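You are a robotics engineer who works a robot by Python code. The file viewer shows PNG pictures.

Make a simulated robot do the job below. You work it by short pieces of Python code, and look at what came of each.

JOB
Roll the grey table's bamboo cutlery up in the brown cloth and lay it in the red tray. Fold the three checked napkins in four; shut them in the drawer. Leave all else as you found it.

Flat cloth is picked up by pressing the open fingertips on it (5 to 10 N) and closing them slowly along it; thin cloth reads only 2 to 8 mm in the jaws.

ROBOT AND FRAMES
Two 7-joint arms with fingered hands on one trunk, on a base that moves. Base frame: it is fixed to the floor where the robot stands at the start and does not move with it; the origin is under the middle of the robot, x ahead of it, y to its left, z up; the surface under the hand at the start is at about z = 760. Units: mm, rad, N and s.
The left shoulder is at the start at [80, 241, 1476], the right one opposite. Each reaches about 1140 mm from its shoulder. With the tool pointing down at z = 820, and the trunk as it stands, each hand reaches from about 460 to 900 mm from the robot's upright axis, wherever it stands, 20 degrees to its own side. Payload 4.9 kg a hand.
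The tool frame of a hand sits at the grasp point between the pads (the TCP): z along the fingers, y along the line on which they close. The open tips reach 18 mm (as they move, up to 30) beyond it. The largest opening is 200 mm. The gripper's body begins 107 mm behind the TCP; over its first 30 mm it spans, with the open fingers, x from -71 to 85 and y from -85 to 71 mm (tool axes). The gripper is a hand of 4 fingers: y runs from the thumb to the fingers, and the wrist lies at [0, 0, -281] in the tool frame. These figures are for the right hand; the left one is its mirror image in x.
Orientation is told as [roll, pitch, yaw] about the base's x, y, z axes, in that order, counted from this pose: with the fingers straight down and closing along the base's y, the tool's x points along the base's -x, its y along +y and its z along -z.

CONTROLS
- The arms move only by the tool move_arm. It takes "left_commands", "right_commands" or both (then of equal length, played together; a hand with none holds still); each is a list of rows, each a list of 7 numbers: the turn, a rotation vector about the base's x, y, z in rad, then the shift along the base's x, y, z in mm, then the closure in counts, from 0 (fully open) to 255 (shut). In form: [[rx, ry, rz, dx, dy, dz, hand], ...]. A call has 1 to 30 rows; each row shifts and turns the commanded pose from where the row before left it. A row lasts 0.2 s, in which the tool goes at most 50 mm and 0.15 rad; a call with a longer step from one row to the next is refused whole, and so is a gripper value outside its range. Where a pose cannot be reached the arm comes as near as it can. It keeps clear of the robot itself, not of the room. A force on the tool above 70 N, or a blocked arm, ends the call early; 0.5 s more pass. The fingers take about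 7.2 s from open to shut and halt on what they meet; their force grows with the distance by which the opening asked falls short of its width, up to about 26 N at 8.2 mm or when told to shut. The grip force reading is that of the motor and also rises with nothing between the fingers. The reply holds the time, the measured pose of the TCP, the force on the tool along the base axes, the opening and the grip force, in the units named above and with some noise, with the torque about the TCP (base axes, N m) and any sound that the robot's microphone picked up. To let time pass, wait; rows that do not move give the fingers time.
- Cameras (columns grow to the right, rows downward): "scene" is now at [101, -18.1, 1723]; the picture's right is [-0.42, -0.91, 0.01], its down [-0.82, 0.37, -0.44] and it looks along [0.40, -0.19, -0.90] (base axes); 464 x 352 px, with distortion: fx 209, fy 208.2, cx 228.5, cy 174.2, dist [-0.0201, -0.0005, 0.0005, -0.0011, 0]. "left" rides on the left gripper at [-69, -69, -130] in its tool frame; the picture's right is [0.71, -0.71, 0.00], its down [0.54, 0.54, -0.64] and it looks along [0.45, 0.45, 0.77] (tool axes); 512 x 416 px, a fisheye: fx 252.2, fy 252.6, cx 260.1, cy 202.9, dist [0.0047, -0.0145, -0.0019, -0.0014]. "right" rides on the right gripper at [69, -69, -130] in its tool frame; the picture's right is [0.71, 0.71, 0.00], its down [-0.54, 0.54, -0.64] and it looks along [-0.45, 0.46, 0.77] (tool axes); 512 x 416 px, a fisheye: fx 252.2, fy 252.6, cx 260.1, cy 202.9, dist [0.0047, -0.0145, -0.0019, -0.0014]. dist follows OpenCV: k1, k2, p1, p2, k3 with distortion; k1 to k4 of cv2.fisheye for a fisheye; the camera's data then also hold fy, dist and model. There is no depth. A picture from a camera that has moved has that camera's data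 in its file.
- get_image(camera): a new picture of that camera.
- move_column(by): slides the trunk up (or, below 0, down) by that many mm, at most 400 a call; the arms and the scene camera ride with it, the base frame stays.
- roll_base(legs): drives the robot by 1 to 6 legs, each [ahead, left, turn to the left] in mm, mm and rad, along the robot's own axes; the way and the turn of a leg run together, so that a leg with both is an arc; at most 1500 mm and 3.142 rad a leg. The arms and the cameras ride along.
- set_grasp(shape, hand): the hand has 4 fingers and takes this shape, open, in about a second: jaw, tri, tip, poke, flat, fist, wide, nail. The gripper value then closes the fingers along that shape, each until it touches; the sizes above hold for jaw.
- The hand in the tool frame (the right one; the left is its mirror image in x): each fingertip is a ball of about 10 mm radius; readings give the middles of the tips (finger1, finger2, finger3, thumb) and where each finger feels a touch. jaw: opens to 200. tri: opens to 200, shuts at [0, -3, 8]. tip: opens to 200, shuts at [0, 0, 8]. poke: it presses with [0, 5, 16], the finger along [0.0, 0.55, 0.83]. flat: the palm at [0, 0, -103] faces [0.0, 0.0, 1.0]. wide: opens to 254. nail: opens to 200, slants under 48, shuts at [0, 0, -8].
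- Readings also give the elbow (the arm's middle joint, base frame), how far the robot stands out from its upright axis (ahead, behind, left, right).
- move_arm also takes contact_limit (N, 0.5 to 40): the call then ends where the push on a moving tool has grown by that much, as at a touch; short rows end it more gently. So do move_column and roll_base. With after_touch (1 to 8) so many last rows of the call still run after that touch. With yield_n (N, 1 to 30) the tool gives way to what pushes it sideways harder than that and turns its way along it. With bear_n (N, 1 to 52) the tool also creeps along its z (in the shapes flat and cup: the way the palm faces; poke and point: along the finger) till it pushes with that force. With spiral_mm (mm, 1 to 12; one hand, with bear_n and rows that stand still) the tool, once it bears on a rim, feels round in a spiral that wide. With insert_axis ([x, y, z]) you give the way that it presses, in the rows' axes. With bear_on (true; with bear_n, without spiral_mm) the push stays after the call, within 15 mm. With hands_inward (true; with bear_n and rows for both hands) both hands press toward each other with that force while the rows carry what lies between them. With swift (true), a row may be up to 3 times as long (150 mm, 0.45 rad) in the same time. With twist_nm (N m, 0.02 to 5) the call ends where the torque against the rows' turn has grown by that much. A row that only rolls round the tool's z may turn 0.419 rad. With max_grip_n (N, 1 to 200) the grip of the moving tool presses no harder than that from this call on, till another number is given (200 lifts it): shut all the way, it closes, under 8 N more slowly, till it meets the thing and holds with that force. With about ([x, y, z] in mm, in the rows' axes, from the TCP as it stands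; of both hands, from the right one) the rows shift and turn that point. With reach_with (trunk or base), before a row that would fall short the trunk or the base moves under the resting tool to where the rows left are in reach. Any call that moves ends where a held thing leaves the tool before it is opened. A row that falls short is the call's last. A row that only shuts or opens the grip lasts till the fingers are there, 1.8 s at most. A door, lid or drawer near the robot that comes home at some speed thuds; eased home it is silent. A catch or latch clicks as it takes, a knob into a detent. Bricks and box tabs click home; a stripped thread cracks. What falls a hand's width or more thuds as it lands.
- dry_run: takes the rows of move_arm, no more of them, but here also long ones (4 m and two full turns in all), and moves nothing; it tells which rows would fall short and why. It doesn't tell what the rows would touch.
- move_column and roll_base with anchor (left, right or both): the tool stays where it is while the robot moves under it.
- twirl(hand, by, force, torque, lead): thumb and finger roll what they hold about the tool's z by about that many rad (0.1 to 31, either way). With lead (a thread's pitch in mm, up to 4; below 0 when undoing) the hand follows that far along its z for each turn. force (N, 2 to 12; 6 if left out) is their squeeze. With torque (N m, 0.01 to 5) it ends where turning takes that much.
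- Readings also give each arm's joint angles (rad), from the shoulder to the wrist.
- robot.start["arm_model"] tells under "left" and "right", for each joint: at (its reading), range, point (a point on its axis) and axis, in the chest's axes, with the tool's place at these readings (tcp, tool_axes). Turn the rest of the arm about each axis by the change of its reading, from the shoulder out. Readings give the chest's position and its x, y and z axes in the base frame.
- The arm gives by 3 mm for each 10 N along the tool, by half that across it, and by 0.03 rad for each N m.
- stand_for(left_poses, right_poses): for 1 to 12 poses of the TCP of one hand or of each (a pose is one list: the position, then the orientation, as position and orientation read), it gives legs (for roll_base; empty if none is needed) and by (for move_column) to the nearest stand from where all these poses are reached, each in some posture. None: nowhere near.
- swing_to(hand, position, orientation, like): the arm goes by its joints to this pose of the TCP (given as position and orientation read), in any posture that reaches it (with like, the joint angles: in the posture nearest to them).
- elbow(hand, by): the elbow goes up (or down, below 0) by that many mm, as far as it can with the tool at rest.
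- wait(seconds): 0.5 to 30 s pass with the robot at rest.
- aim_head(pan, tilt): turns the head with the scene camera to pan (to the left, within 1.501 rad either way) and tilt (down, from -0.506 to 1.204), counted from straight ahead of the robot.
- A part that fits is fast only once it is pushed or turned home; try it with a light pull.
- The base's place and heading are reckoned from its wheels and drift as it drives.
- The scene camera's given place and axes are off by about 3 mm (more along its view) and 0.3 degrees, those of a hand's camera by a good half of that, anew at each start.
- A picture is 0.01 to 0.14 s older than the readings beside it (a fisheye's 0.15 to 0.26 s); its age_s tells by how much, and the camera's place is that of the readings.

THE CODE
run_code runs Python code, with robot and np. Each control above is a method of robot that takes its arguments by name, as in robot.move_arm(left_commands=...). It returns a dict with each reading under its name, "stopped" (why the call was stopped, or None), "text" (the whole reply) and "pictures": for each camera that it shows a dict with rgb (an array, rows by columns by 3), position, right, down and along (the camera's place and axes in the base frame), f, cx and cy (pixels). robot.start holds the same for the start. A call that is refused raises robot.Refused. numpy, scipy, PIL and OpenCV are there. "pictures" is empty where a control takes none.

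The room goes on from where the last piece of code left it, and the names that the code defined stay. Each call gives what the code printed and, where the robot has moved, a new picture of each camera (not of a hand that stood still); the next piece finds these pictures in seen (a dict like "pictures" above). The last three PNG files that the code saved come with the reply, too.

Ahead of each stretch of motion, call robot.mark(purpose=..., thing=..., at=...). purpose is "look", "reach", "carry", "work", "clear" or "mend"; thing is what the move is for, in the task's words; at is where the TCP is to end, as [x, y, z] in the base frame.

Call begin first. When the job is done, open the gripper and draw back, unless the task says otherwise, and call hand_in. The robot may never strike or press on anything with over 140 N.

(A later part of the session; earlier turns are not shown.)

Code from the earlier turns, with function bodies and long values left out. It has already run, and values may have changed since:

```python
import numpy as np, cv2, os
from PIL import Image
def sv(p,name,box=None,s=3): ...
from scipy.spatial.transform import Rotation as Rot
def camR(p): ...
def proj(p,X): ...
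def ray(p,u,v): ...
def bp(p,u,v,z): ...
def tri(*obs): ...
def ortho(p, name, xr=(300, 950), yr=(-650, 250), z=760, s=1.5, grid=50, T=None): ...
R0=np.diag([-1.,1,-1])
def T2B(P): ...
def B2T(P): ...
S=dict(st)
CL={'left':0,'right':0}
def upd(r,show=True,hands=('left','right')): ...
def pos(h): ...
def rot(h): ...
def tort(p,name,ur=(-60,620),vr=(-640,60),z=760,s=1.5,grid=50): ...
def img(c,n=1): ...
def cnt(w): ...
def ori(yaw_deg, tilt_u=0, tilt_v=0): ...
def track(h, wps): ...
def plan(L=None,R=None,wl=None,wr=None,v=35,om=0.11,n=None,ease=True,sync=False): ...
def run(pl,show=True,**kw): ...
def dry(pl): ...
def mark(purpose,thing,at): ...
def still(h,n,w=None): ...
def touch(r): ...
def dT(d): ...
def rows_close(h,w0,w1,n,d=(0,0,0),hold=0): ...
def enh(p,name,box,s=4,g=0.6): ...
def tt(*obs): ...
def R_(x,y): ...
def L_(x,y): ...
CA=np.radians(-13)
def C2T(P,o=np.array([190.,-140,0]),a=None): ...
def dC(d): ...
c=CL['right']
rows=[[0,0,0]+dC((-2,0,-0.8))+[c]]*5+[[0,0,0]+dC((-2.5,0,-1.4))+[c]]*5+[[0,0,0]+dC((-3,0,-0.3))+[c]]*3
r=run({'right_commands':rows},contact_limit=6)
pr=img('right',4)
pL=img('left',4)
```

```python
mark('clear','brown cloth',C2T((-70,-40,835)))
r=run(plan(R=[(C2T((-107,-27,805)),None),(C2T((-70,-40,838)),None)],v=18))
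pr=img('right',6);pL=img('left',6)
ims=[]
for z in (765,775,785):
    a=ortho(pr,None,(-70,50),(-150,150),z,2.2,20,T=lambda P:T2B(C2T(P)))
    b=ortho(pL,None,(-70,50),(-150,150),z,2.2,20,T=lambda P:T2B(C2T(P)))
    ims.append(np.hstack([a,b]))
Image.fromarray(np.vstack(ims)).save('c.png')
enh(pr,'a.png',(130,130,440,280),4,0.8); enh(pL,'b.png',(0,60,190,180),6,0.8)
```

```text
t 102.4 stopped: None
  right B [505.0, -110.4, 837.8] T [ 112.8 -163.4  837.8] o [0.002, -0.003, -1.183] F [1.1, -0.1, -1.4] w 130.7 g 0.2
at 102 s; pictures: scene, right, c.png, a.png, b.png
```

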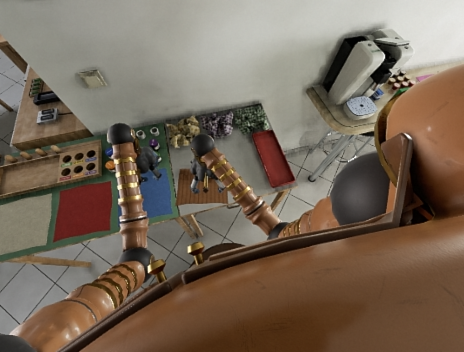

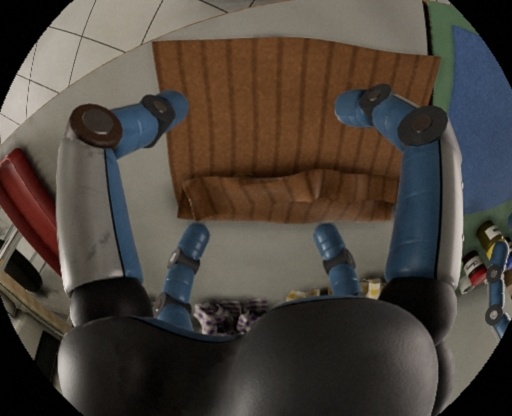

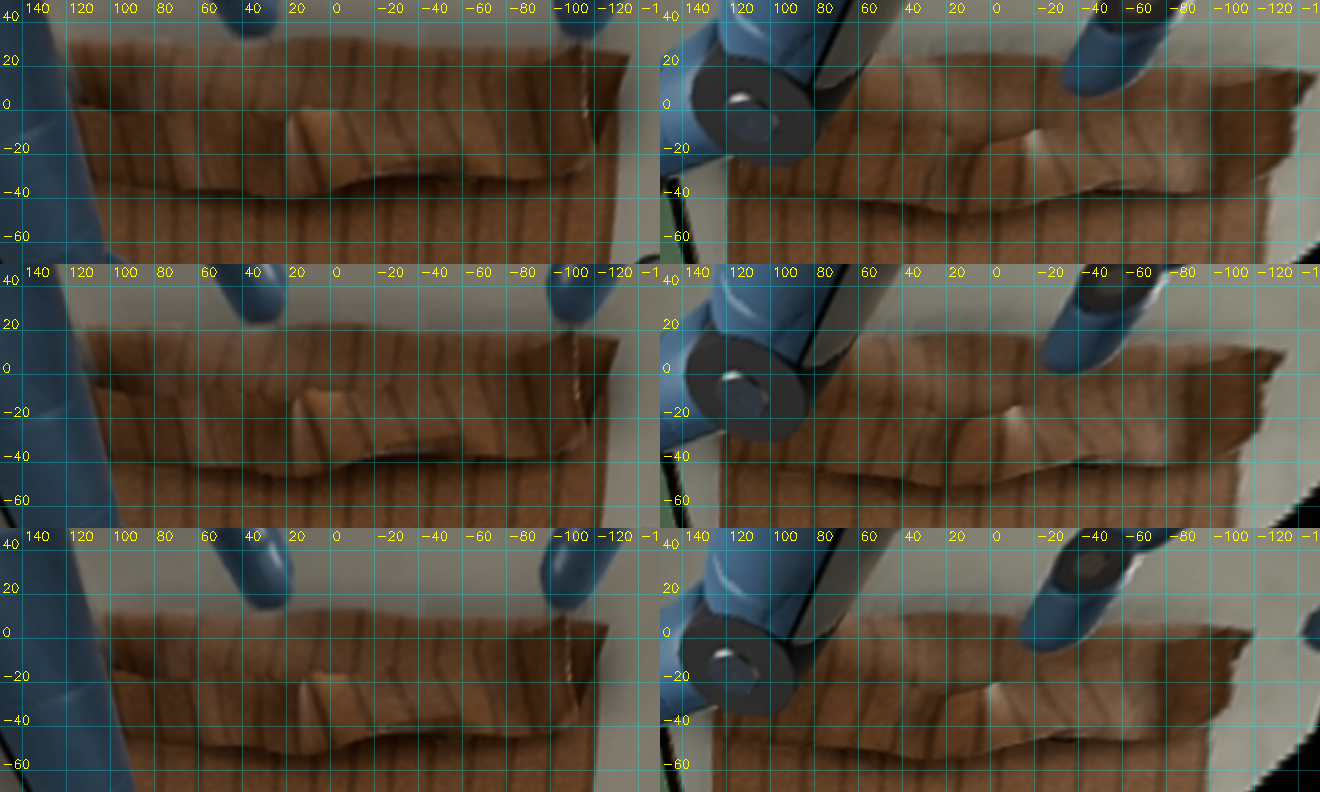

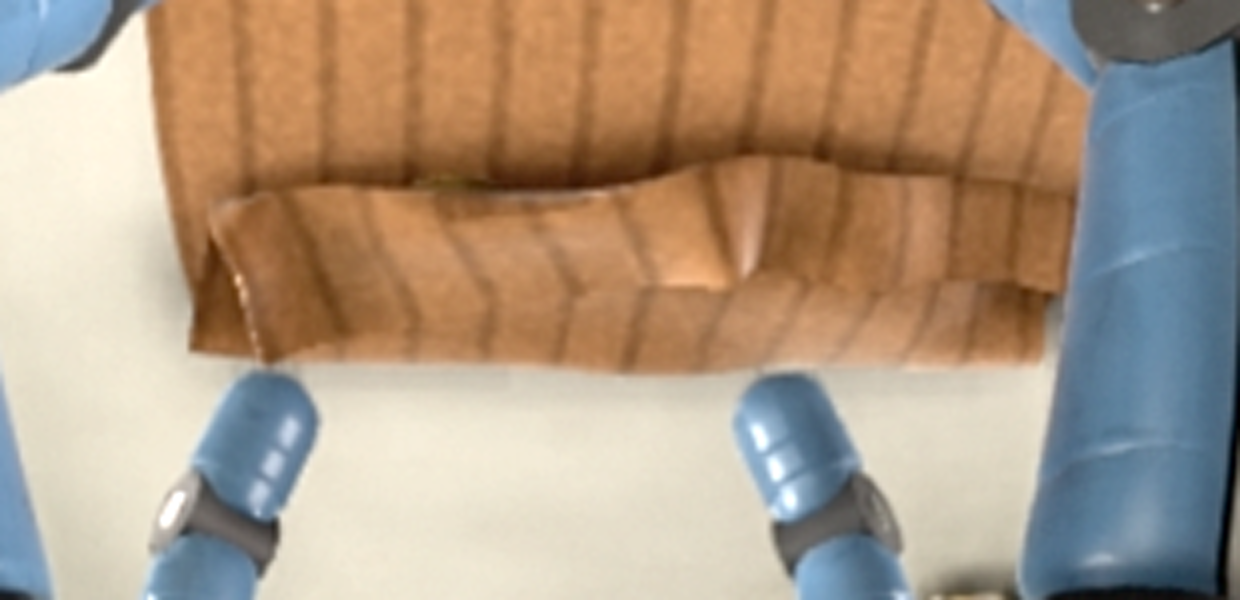

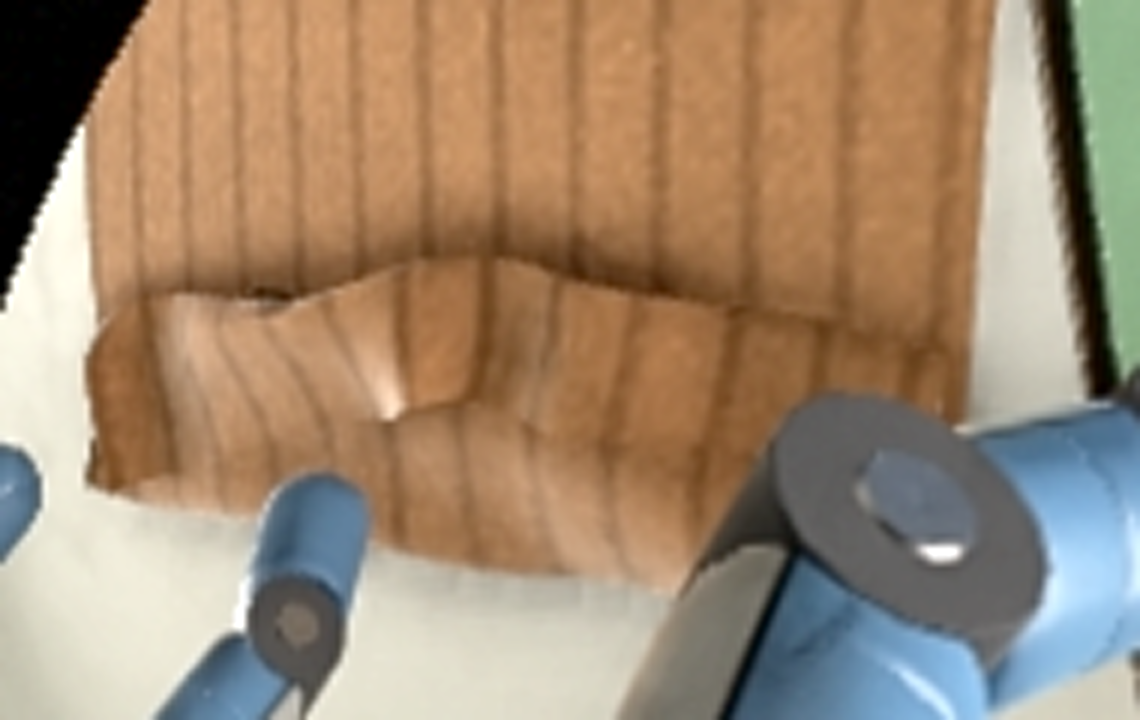

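```python
ortho(pr,'a.png',(-220,60),(-170,170),761,3,20,T=lambda P:T2B(C2T(P)))
tort(pr,'b.png',(-30,260),(-300,60),z=761,s=3)
print(B2T(bp(pr,153,41,761)),B2T(bp(pr,439,57,761)))
```

```text
[   2.57359226 -226.72608197  761.        ] [ 55.14339119  15.40305287 761.        ]
at 102 s; pictures: a.png, b.png
```

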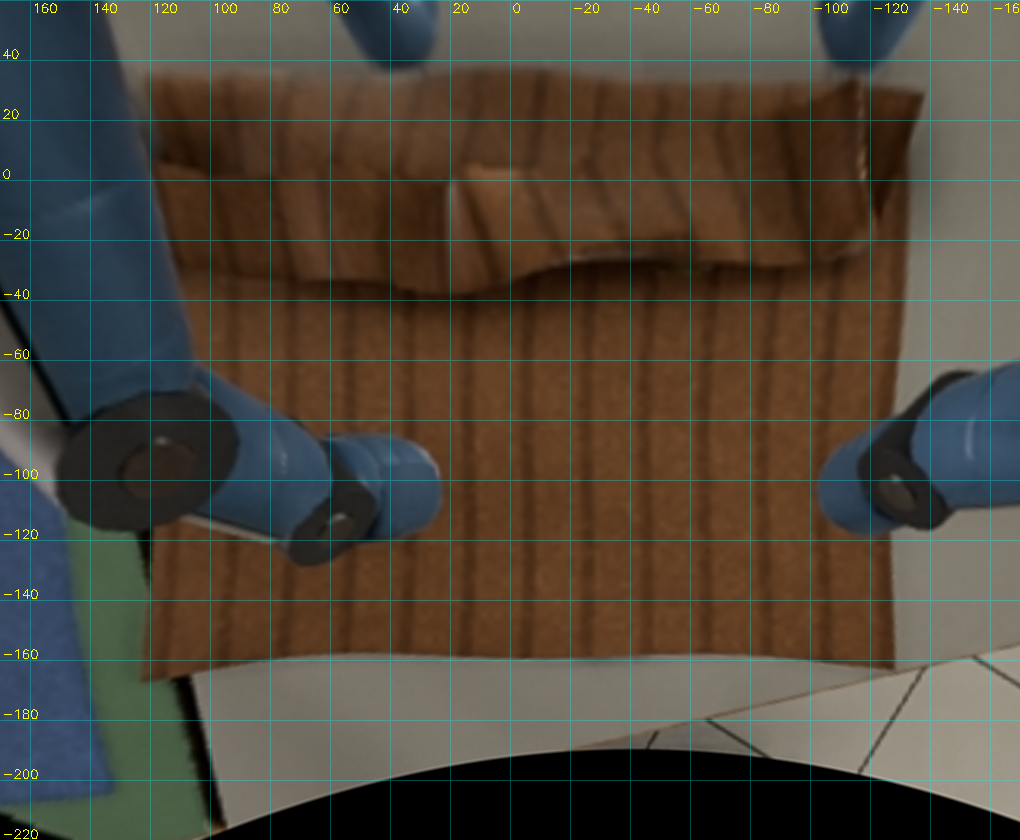

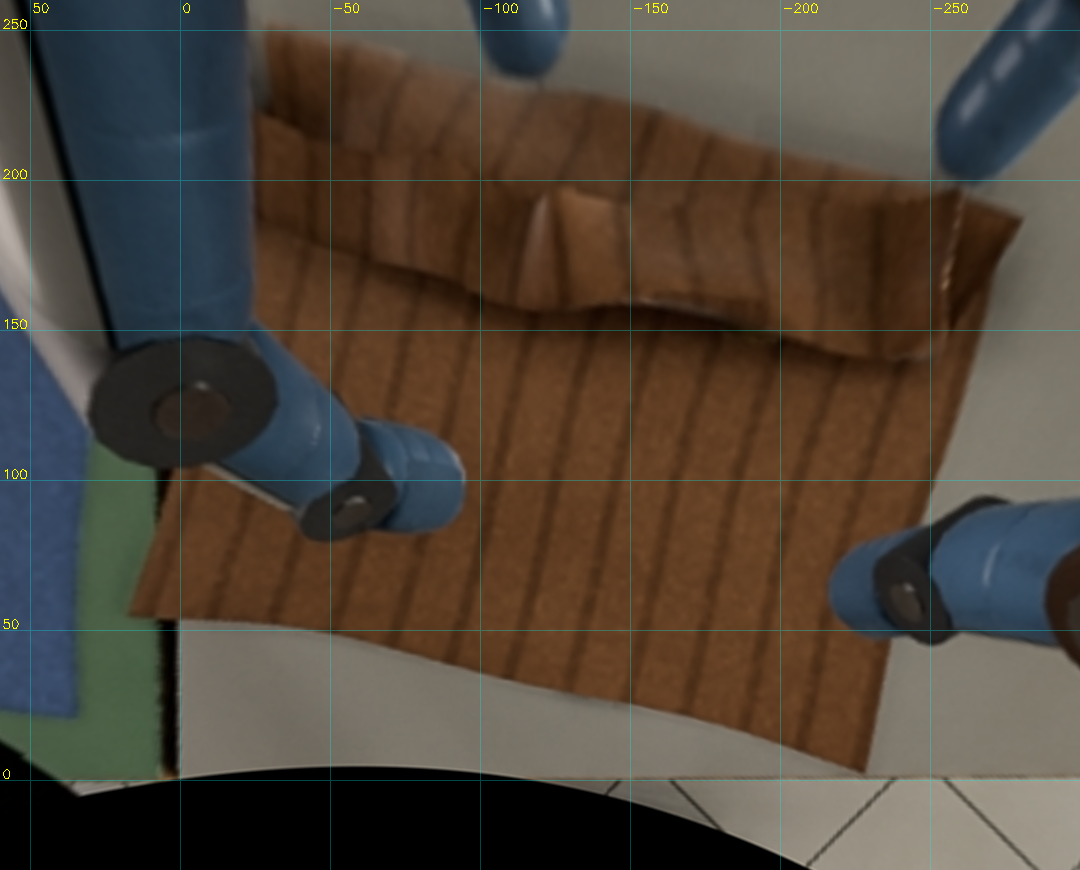

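```python
def oriC(yaw,tu=0,tv=0): return Rot.from_euler('z',CA)*ori(yaw,tu,tv)
mark('reach','brown cloth, near edge',C2T((-152,-96,800)))
r=upd(robot.set_grasp(shape='tip',hand='right'),False); CL['right']=0
r=upd(robot.set_grasp(shape='tip',hand='left'),False); CL['left']=0
print(r['right_fingertips'],r['left_fingertips'])
for lv in (76,84,93):
    pl=plan(L=[(C2T((-120,150,860)),oriC(-160,4)),(C2T((-153,lv,815)),oriC(-180,8))],R=[(C2T((-120,-90,840)),oriC(-20,4)),(C2T((-153,-96,815)),oriC(0,8))],wl=34,wr=34,n=29)
    dry(pl)
```

```text
[[145.8, 0.1, -12.8], [0.1, 110.1, 8.9], [-145.8, 0.1, -12.8], [0.0, -110.7, 8.0]] [[-142.8, -0.3, -11.1], [-0.3, 109.8, 8.0], [136.6, -0.1, -6.3], [-0.4, -109.2, 9.3]]
dry: 29 every row is in reach
left fingertips at the last pose, as now bent (base frame): [[342.0, 85.0, 807.0], [432.0, -72.0, 808.0], [600.0, -24.0, 844.0], [518.0, 131.0, 808.0]]
right fingertips at the last pose, as now bent (base frame): [[272.0, -72.0, 809.0], [451.0, -29.0, 807.0], [538.0, -186.0, 848.0], [365.0, -231.0, 807.0]]
dry: 29 every row is in reach
left fingertips at the last pose, as now bent (base frame): [[345.0, 92.0, 807.0], [436.0, -64.0, 808.0], [603.0, -17.0, 844.0], [521.0, 138.0, 808.0]]
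right fingertips at the last pose, as now bent (base frame): [[272.0, -72.0, 809.0], [451.0, -29.0, 807.0], [538.0, -186.0, 848.0], [365.0, -231.0, 807.0]]
dry: 29 every row is in reach
left fingertips at the last pose, as now bent (base frame): [[348.0, 100.0, 807.0], [439.0, -56.0, 808.0], [607.0, -8.0, 844.0], [524.0, 147.0, 808.0]]
right fingertips at the last pose, as now bent (base frame): [[272.0, -72.0, 809.0], [451.0, -29.0, 807.0], [538.0, -186.0, 848.0], [365.0, -231.0, 807.0]]
at 104 s; pictures: scene, right, left
```

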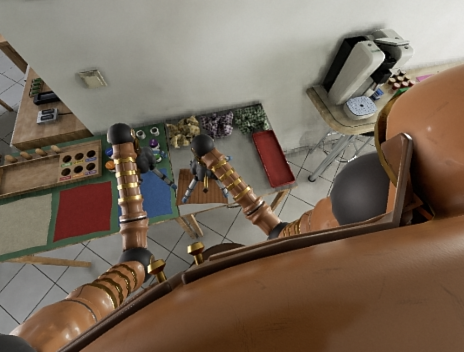

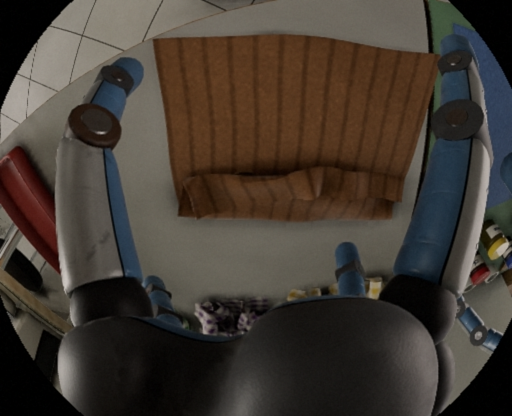

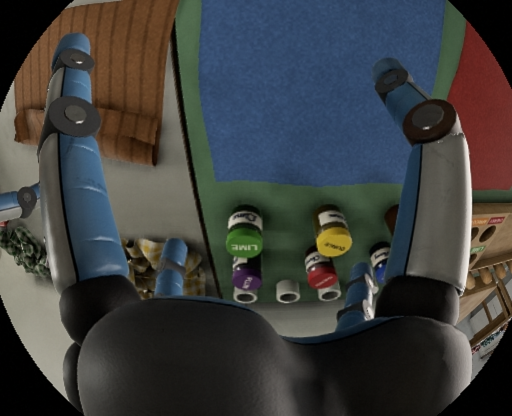

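```python
pl=plan(L=[(C2T((-120,160,860)),oriC(-160,4)),(C2T((-154,82,812)),oriC(-180,8))],R=[(C2T((-120,-90,840)),oriC(-20,4)),(C2T((-154,-96,812)),oriC(0,8))],wl=34,wr=34,n=30)
r=run(pl); print(r['right_fingertips'],r['left_fingertips']); touch(r)
pr=img('right',3);pL=img('left',3)
a=ortho(pr,None,(-220,-80),(-170,170),761,3,20,T=lambda P:T2B(C2T(P)))
b=ortho(pL,None,(-220,-80),(-170,170),761,3,20,T=lambda P:T2B(C2T(P)))
Image.fromarray(np.vstack([a,b])).save('a.png')
```

```text
t 110.8 stopped: None
  left B [474.9, 35.2, 812.3] T [ 58.1 -25.2 812.3] o [0.005, 0.143, 2.747] F [0.2, 0.8, -1.8] w 33.3 g 0.2
  right B [406.2, -129.7, 812.4] T [  18.8 -199.4  812.4] o [0.002, -0.131, -0.401] F [2.1, -2.3, -0.6] w 34.6 g 0.0
[[143.3, 0.0, -10.5], [0.1, 26.8, 8.5], [-146.0, 0.1, -14.5], [0.3, -27.1, 7.3]] [[-146.2, 0.2, -12.5], [0.1, 25.4, 7.7], [146.2, -0.3, -12.9], [0.0, -26.0, 7.7]]
[]
at 111 s; pictures: scene, right, left, a.png
```

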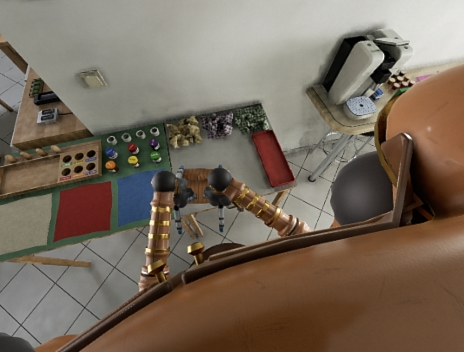

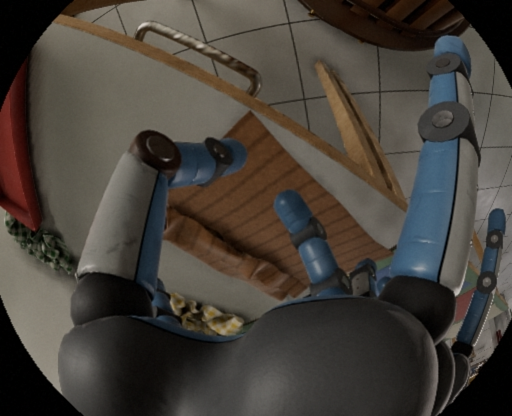

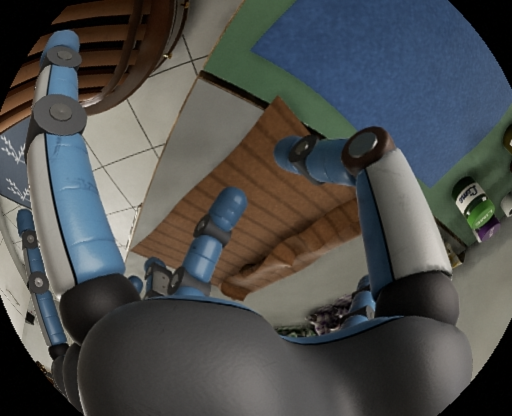

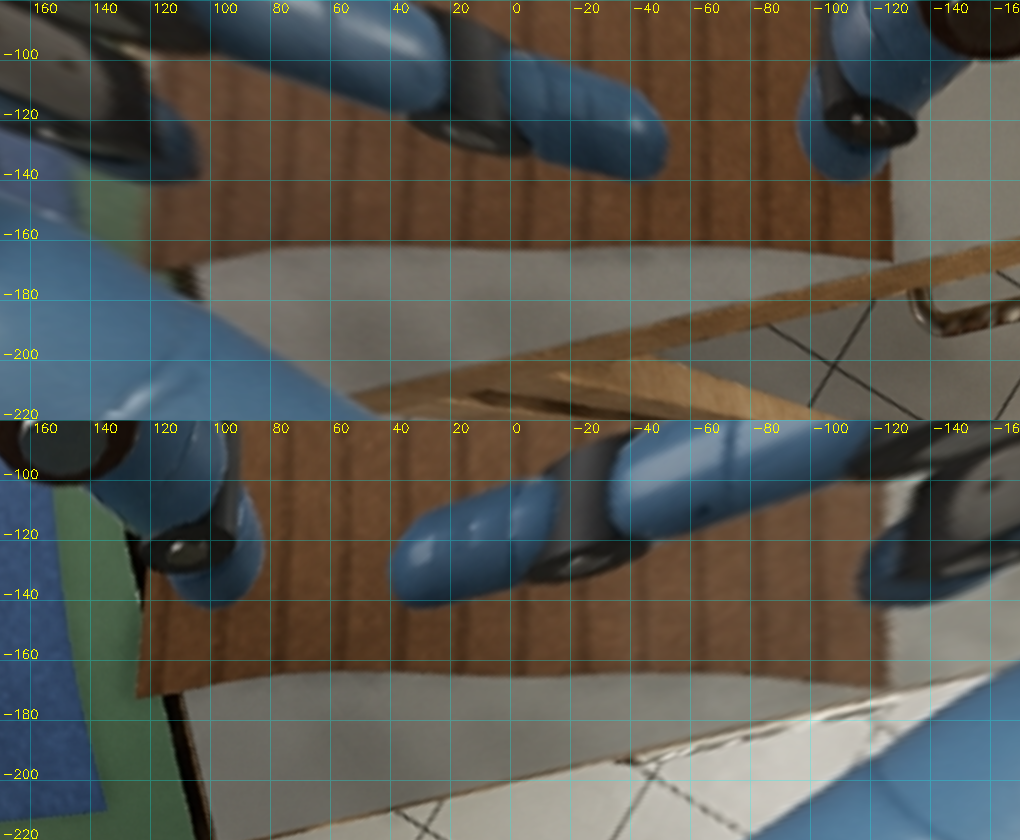

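```python
mark('reach','brown cloth, near edge',C2T((-154,-95,779)))
r=run(plan(L=[(C2T((-155,80,781)),None)],R=[(C2T((-154,-95,781)),None)],v=12))
r=run({**still('left',4),**still('right',4)},bear_n=6); touch(r)
mark('work','brown cloth: pinch up the near edge',C2T((-154,-95,779)))
r=run({'left_commands':rows_close('left',34,0,10,(0,0,0),1),'right_commands':rows_close('right',34,0,10,(0,0,0),1)},bear_n=6,max_grip_n=15); touch(r)
print(r['left_fingertips'],r['right_fingertips'])
pr=img('right',3);pL=img('left',3)
enh(pr,'a.png',(170,90,370,270),5);enh(pL,'b.png',(150,90,350,270),5)
```

```text
t 112.2 stopped: None
  left B [473.6, 33.9, 781.0] T [ 57.  -26.7 781. ] o [0.005, 0.141, 2.749] F [1.4, 0.0, -2.2] w 33.3 g 0.1
  right B [405.8, -127.7, 781.0] T [  18.1 -197.5  781. ] o [0.002, -0.131, -0.401] F [0.7, -1.2, 0.9] w 34.6 g 0.0
t 113.5 stopped: None
  left B [474.2, 33.5, 779.7] T [ 57.7 -27.  779.7] o [0.0, 0.143, 2.749] F [-0.9, 2.7, 7.4] w 33.7 g 0.1
  right B [406.4, -127.7, 779.7] T [  18.7 -197.4  779.7] o [-0.002, -0.131, -0.403] F [-0.4, -0.9, 6.0] w 35.0 g 0.1
['left_touch: [-, [-5.7, 23.2, 18.7], -, [-6.4, -27.8, 19.0]]', 'right_touch: [-, [5.9, 24.8, 18.5], -, [5.5, -27.1, 18.8]]']
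t 114.5 stopped: stopped in row 1 (right hand): the held thing left the tool; the commanded pose is now the measured one
  left B [474.3, 32.5, 778.6] T [ 58.  -27.9 778.6] o [0.005, 0.145, 2.747] F [1.2, 0.3, 3.4] w 31.0 g 0.0
  right B [406.6, -127.1, 779.1] T [  18.8 -196.8  779.1] o [0.003, -0.131, -0.401] F [0.2, 0.4, 2.4] w 29.0 g 0.1
['left_touch: [-, [-6.4, 20.1, 18.5], -, [-6.1, -22.9, 17.7]]', 'right_touch: [-, [5.7, 20.1, 18.9], -, [6.2, -23.5, 17.8]]']
[[-146.2, 0.2, -12.5], [0.7, 22.3, 7.2], [146.1, 1.2, -12.9], [-0.4, -22.9, 6.1]] [[145.2, -0.3, -12.5], [0.1, 22.6, 7.1], [-144.7, -0.1, -12.4], [-0.3, -22.7, 7.1]]
at 115 s; pictures: scene, right, left, a.png, b.png
```

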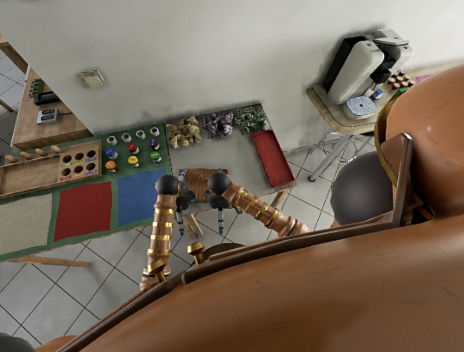

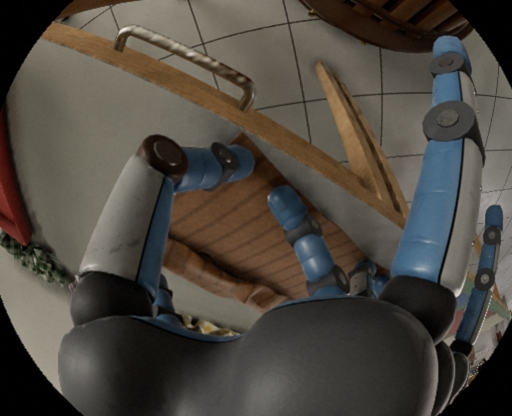

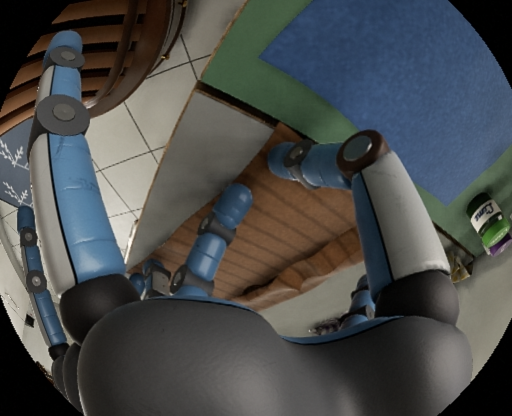

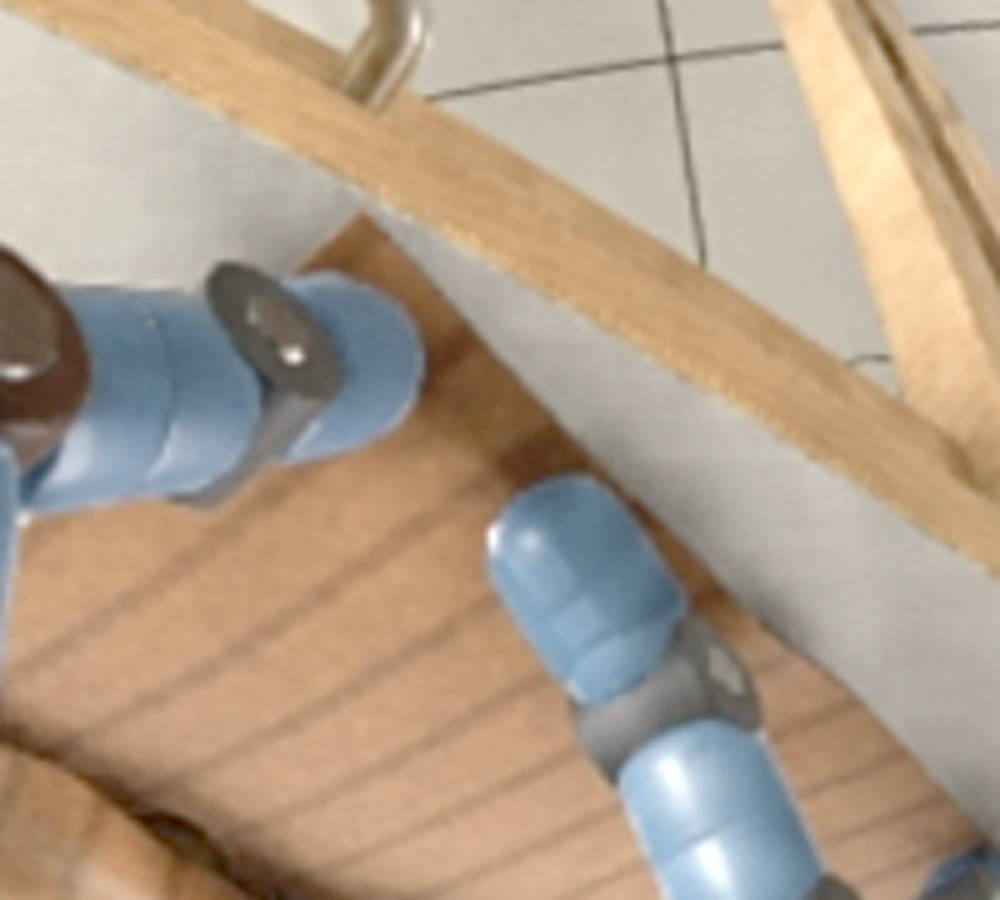

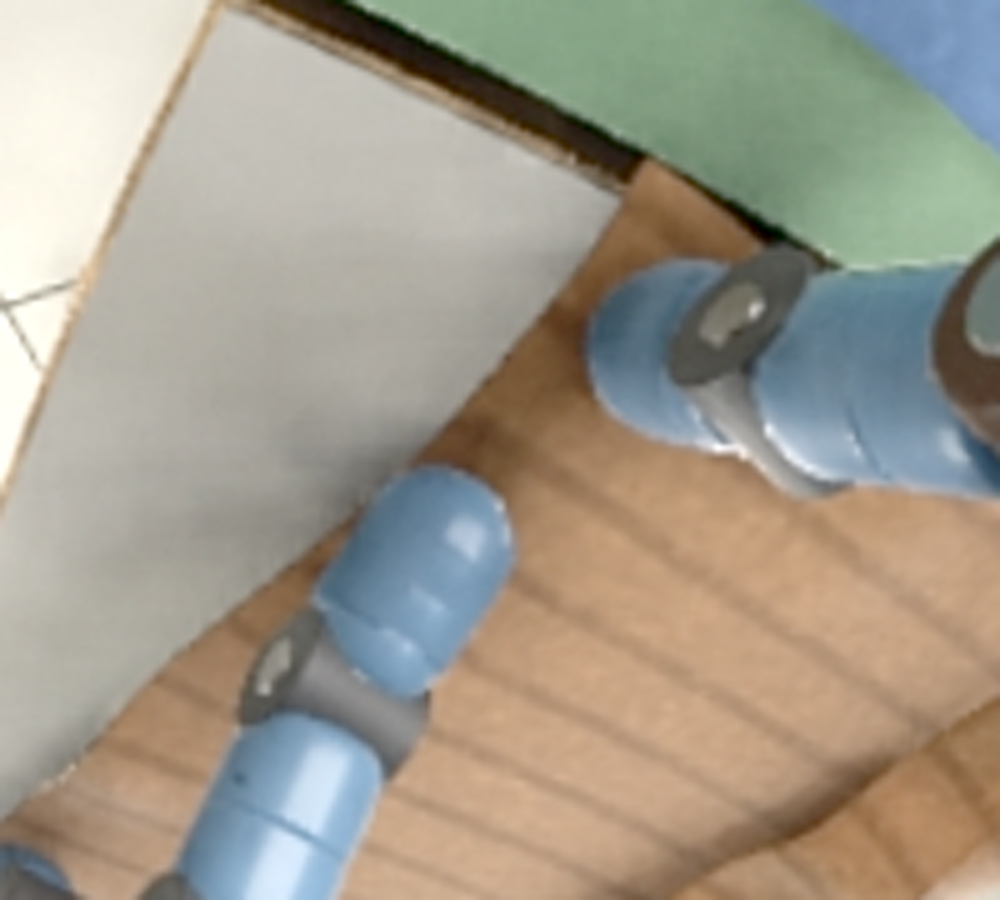

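```python
def tips(h,touchpts=None):
    R=rot(h).as_matrix()@R0
    P=np.array(S[h+'_fingertips'] if touchpts is None else touchpts,float)
    return B2T(P@R.T+pos(h))
def T2C(P): return (np.asarray(P)-np.array([190.,-140,0]))@Rot.from_euler('z',CA).as_matrix()
print(T2C(tips('right',[[5.7,20.1,18.9],[6.2,-23.5,17.8]])),T2C(tips('left',[[-6.4,20.1,18.5],[-6.1,-22.9,17.7]])))
a=ortho(pr,None,(-200,-100),(-170,170),761,3,20,T=lambda P:T2B(C2T(P)))
b=ortho(pL,None,(-200,-100),(-170,170),761,3,20,T=lambda P:T2B(C2T(P)))
Image.fromarray(np.vstack([a,b])).save('a.png')
```

```text
[[-157.24145289  -73.71363258  759.67724109]
 [-157.91204736 -117.31602062  760.57281922]] [[-157.41751144   59.27973268  759.46906294]
 [-157.4331131   102.28371649  760.09126262]]
at 115 s; pictures: a.png
```

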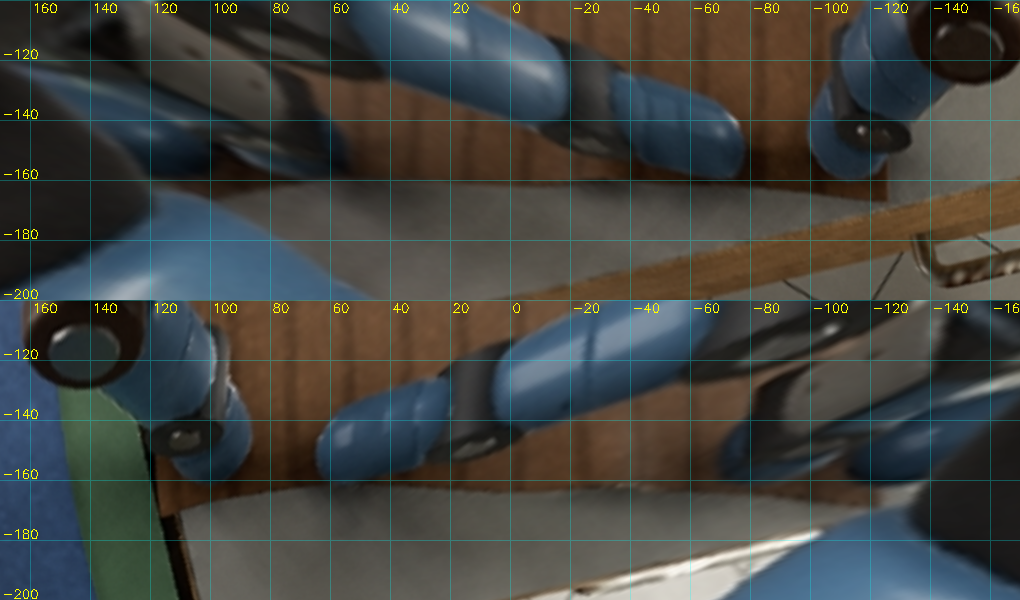

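```python
def rcC(w0,w1,n,d=(0,0,0),hold=1):
    ws=np.linspace(w0,w1,n+1)[1:]
    return [[0,0,0]+dC(np.array(d)/n)+[cnt(w)] for w in ws]+[[0,0,0,0,0,0,cnt(w1)]]*hold
r=run({'left_commands':rcC(29,0,10,(0,-6,0)),'right_commands':rcC(29,0,10,(0,6,0))},bear_n=6); touch(r)
print(r['left_fingertips'],r['right_fingertips'])
pr=img('right',3);pL=img('left',3)
enh(pr,'a.png',(170,90,370,270),5);enh(pL,'b.png',(150,90,350,270),5)
```

```text
t 115.6 stopped: stopped in row 2 (right hand): the held thing left the tool; the commanded pose is now the measured one
  left B [474.5, 32.4, 775.2] T [ 58.2 -28.  775.2] o [0.005, 0.143, 2.749] F [1.3, 0.7, -3.1] w 18.5 g 14.4
  right B [407.3, -126.1, 777.7] T [  19.3 -195.7  777.7] o [0.002, -0.131, -0.401] F [-0.2, 0.3, -0.1] w 19.1 g 14.4
[]
[[-127.5, 0.3, 1.0], [-0.2, 4.9, -0.6], [127.1, 0.3, 0.3], [0.1, -10.6, 2.2]] [[126.8, -0.5, 1.2], [-0.3, 4.9, -0.9], [-127.3, -0.2, 0.3], [-0.3, -11.1, 2.3]]
at 116 s; pictures: scene, right, left, a.png, b.png
```

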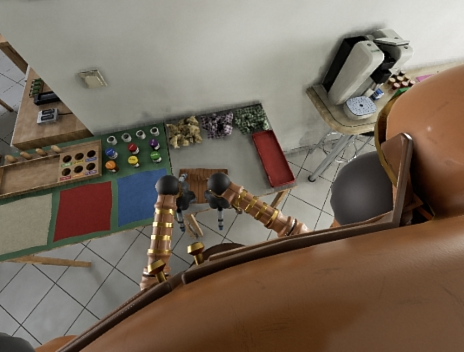

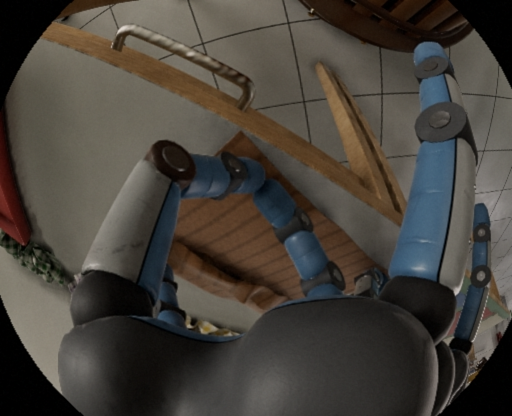

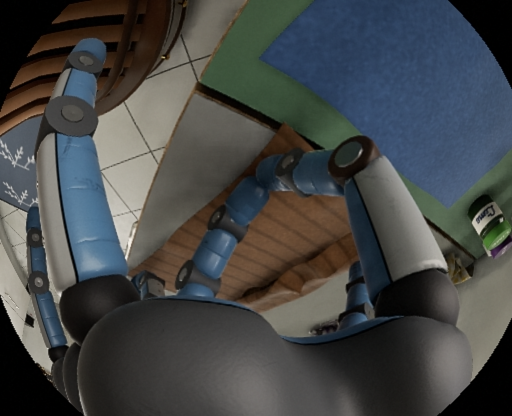

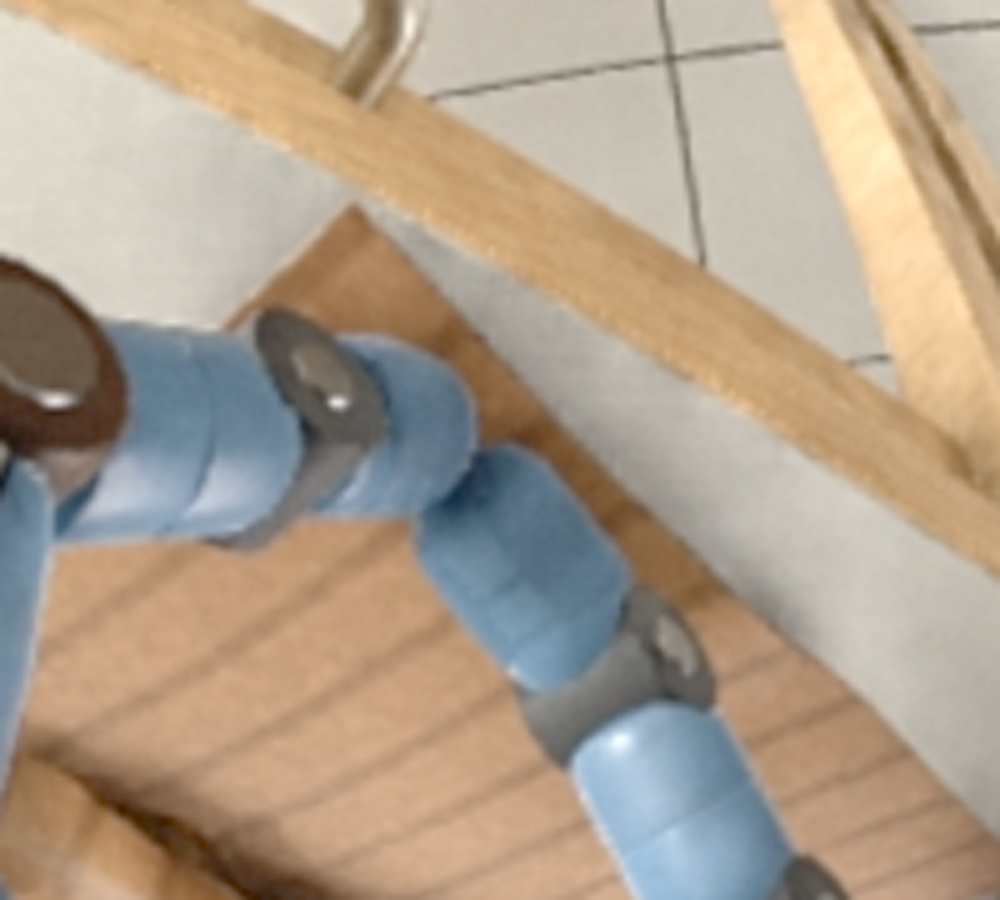

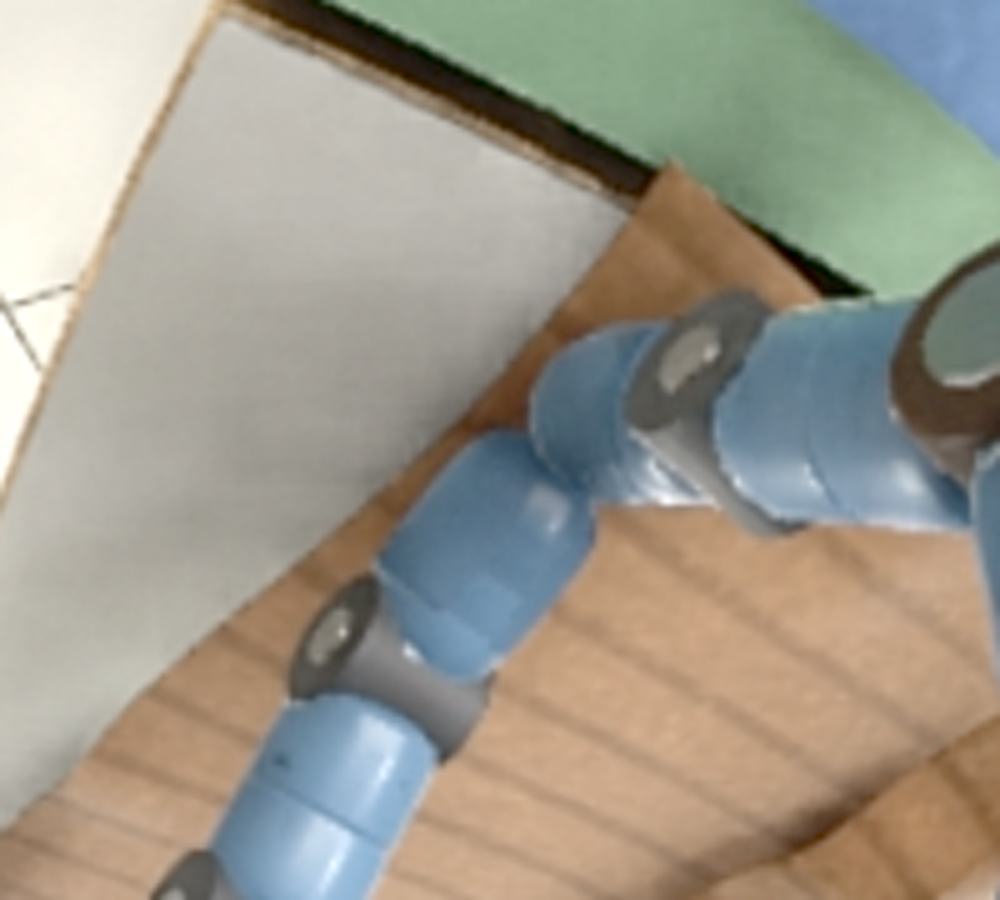

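```python
mark('mend','brown cloth, near edge',C2T((-149,-93,779)))
pl=plan(L=[(C2T((-152,79,792)),oriC(-172,4)),(C2T((-150,79,790)),oriC(-165,0))],R=[(C2T((-152,-93,792)),oriC(-8,4)),(C2T((-149,-93,790)),oriC(-15,0))],wl=None,wr=None,n=7)
for k in pl:
    for i,row in enumerate(pl[k]): row[6]=cnt(38) if i>=1 else row[6]
dry(pl); r=run(pl); print(r['left_fingertips'],r['right_fingertips'])
r=run(plan(L=[(C2T((-150,79,781)),oriC(-165))],R=[(C2T((-149,-93,781)),oriC(-15))],v=5,ease=False))
r=run({**still('left',4),**still('right',4)},bear_n=6); touch(r)
print(T2C(tips('left')).round(1),T2C(tips('right')).round(1))
pr=img('right',3);pL=img('left',3)
a=ortho(pr,None,(-200,-100),(-170,170),761,3,20,T=lambda P:T2B(C2T(P)))
b=ortho(pL,None,(-200,-100),(-170,170),761,3,20,T=lambda P:T2B(C2T(P)))
Image.fromarray(np.vstack([a,b])).save('a.png')
```

```text
dry: 7 every row is in reach
left fingertips at the last pose, as now bent (base frame): [[352.0, 48.0, 791.0], [477.0, 25.0, 792.0], [603.0, 13.0, 791.0], [479.0, 41.0, 789.0]]
right fingertips at the last pose, as now bent (base frame): [[312.0, -51.0, 789.0], [415.0, -125.0, 791.0], [513.0, -208.0, 790.0], [405.0, -137.0, 788.0]]
t 117.5 stopped: None
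  left B [477.9, 30.4, 790.2] T [ 61.9 -29.4 790.2] o [-0.003, -0.004, 3.0] F [1.0, 0.1, -0.2] w 38.6 g 0.1
  right B [411.4, -128.7, 789.7] T [  23.8 -197.6  789.7] o [0.002, -0.002, -0.66] F [1.0, -0.4, -1.4] w 37.0 g 0.1
[[-146.0, -0.4, -13.9], [0.5, 29.0, 7.8], [146.3, -0.8, -12.7], [0.5, -29.3, 7.8]] [[146.7, 0.0, -13.4], [-0.5, 28.5, 8.4], [-145.8, 0.2, -12.5], [-0.1, -28.6, 7.9]]
t 118.3 stopped: None
  left B [477.3, 31.0, 781.4] T [ 61.2 -28.9 781.4] o [0.002, 0.002, 3.009] F [0.6, 0.3, -2.2] w 38.6 g 0.1
  right B [411.6, -128.4, 781.3] T [  23.9 -197.2  781.3] o [-0.002, -0.002, -0.668] F [1.2, -1.0, -1.3] w 37.0 g 0.2
t 119.6 stopped: None
  left B [477.7, 30.2, 779.5] T [ 61.7 -29.6 779.5] o [0.004, 0.004, 3.007] F [-0.9, 0.4, 8.3] w 37.3 g 0.0
  right B [411.7, -128.4, 779.1] T [  24.  -197.2  779.1] o [-0.003, -0.002, -0.668] F [1.7, -2.1, 6.0] w 38.6 g 0.0
[]
[[-290.9   40.8  792.8]
 [-142.4   51.8  771.8]
 [  -8.9  117.9  792.8]
 [-156.7  105.7  771.5]] [[-290.3  -54.2  792.2]
 [-140.8  -65.8  770.6]
 [  -8.2 -131.5  791.9]
 [-156.2 -119.5  771.6]]
at 120 s; pictures: scene, right, left, a.png
```

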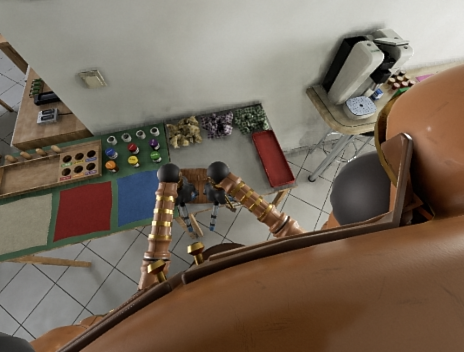

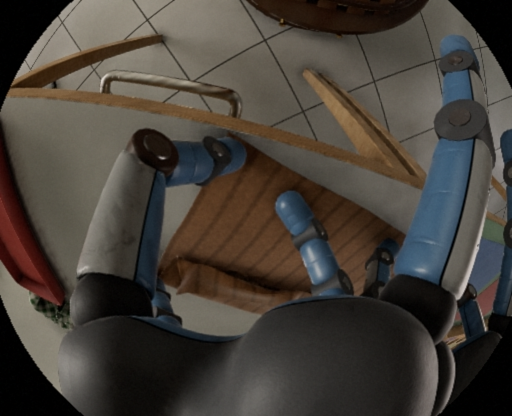

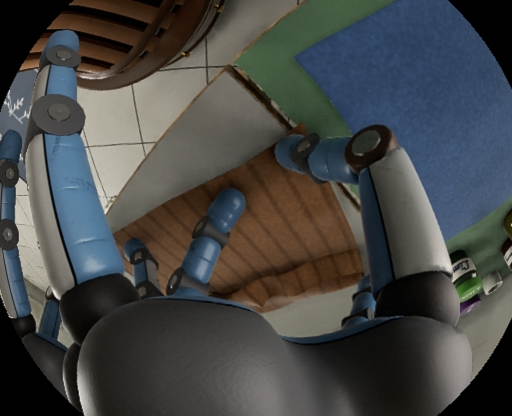

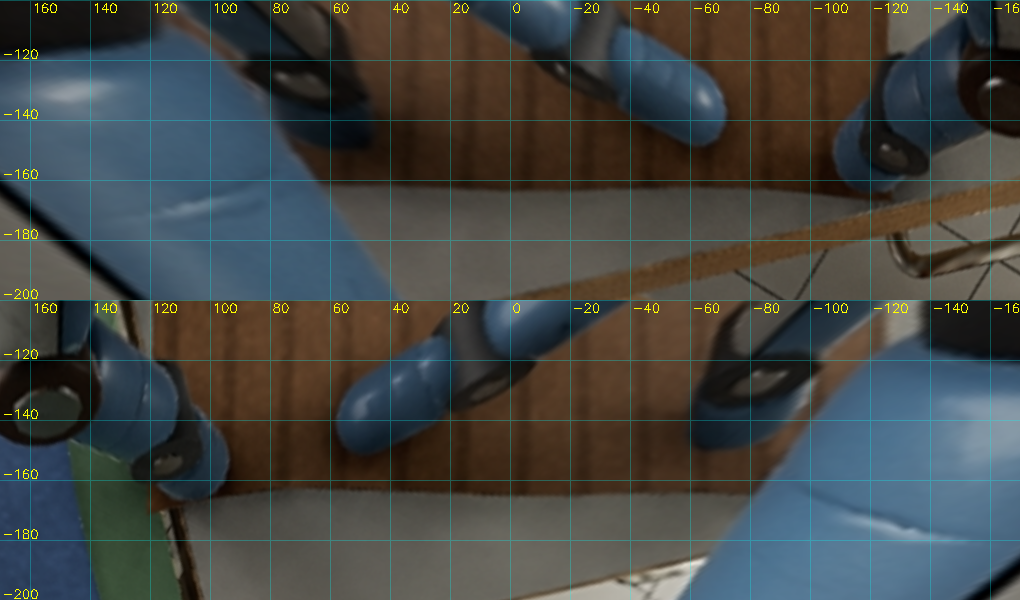

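```python
r=run({'left_commands':rcC(38,0,12,(0,-6,0)),'right_commands':rcC(38,0,12,(0,6,0))},bear_n=6); touch(r)
print(r['left_fingertips'],r['right_fingertips'])
pr=img('right',3);pL=img('left',3)
enh(pr,'a.png',(170,90,370,270),5);enh(pL,'b.png',(150,90,350,270),5)
```

```text
t 121.5 stopped: stopped in row 2 (left hand): the held thing left the tool; the commanded pose is now the measured one
  left B [477.6, 28.6, 778.1] T [ 61.9 -31.2 778.1] o [0.0, 0.005, 3.005] F [1.2, -1.6, 7.1] w 31.4 g 0.0
  right B [411.6, -128.2, 777.5] T [  23.9 -197.   777.5] o [-0.007, -0.002, -0.669] F [1.6, -1.1, 0.7] w 29.7 g 3.2
['left_touch: [-, -, -, [-2.3, -23.1, 17.8]]']
[[-145.2, -0.3, -12.4], [0.7, 22.9, 5.3], [146.3, -0.8, -12.7], [0.2, -22.2, 7.4]] [[128.9, 0.7, -1.2], [-0.3, 18.5, 5.3], [-130.5, -0.2, -1.8], [0.3, -20.6, 5.4]]
at 122 s; pictures: scene, right, left, a.png, b.png
```

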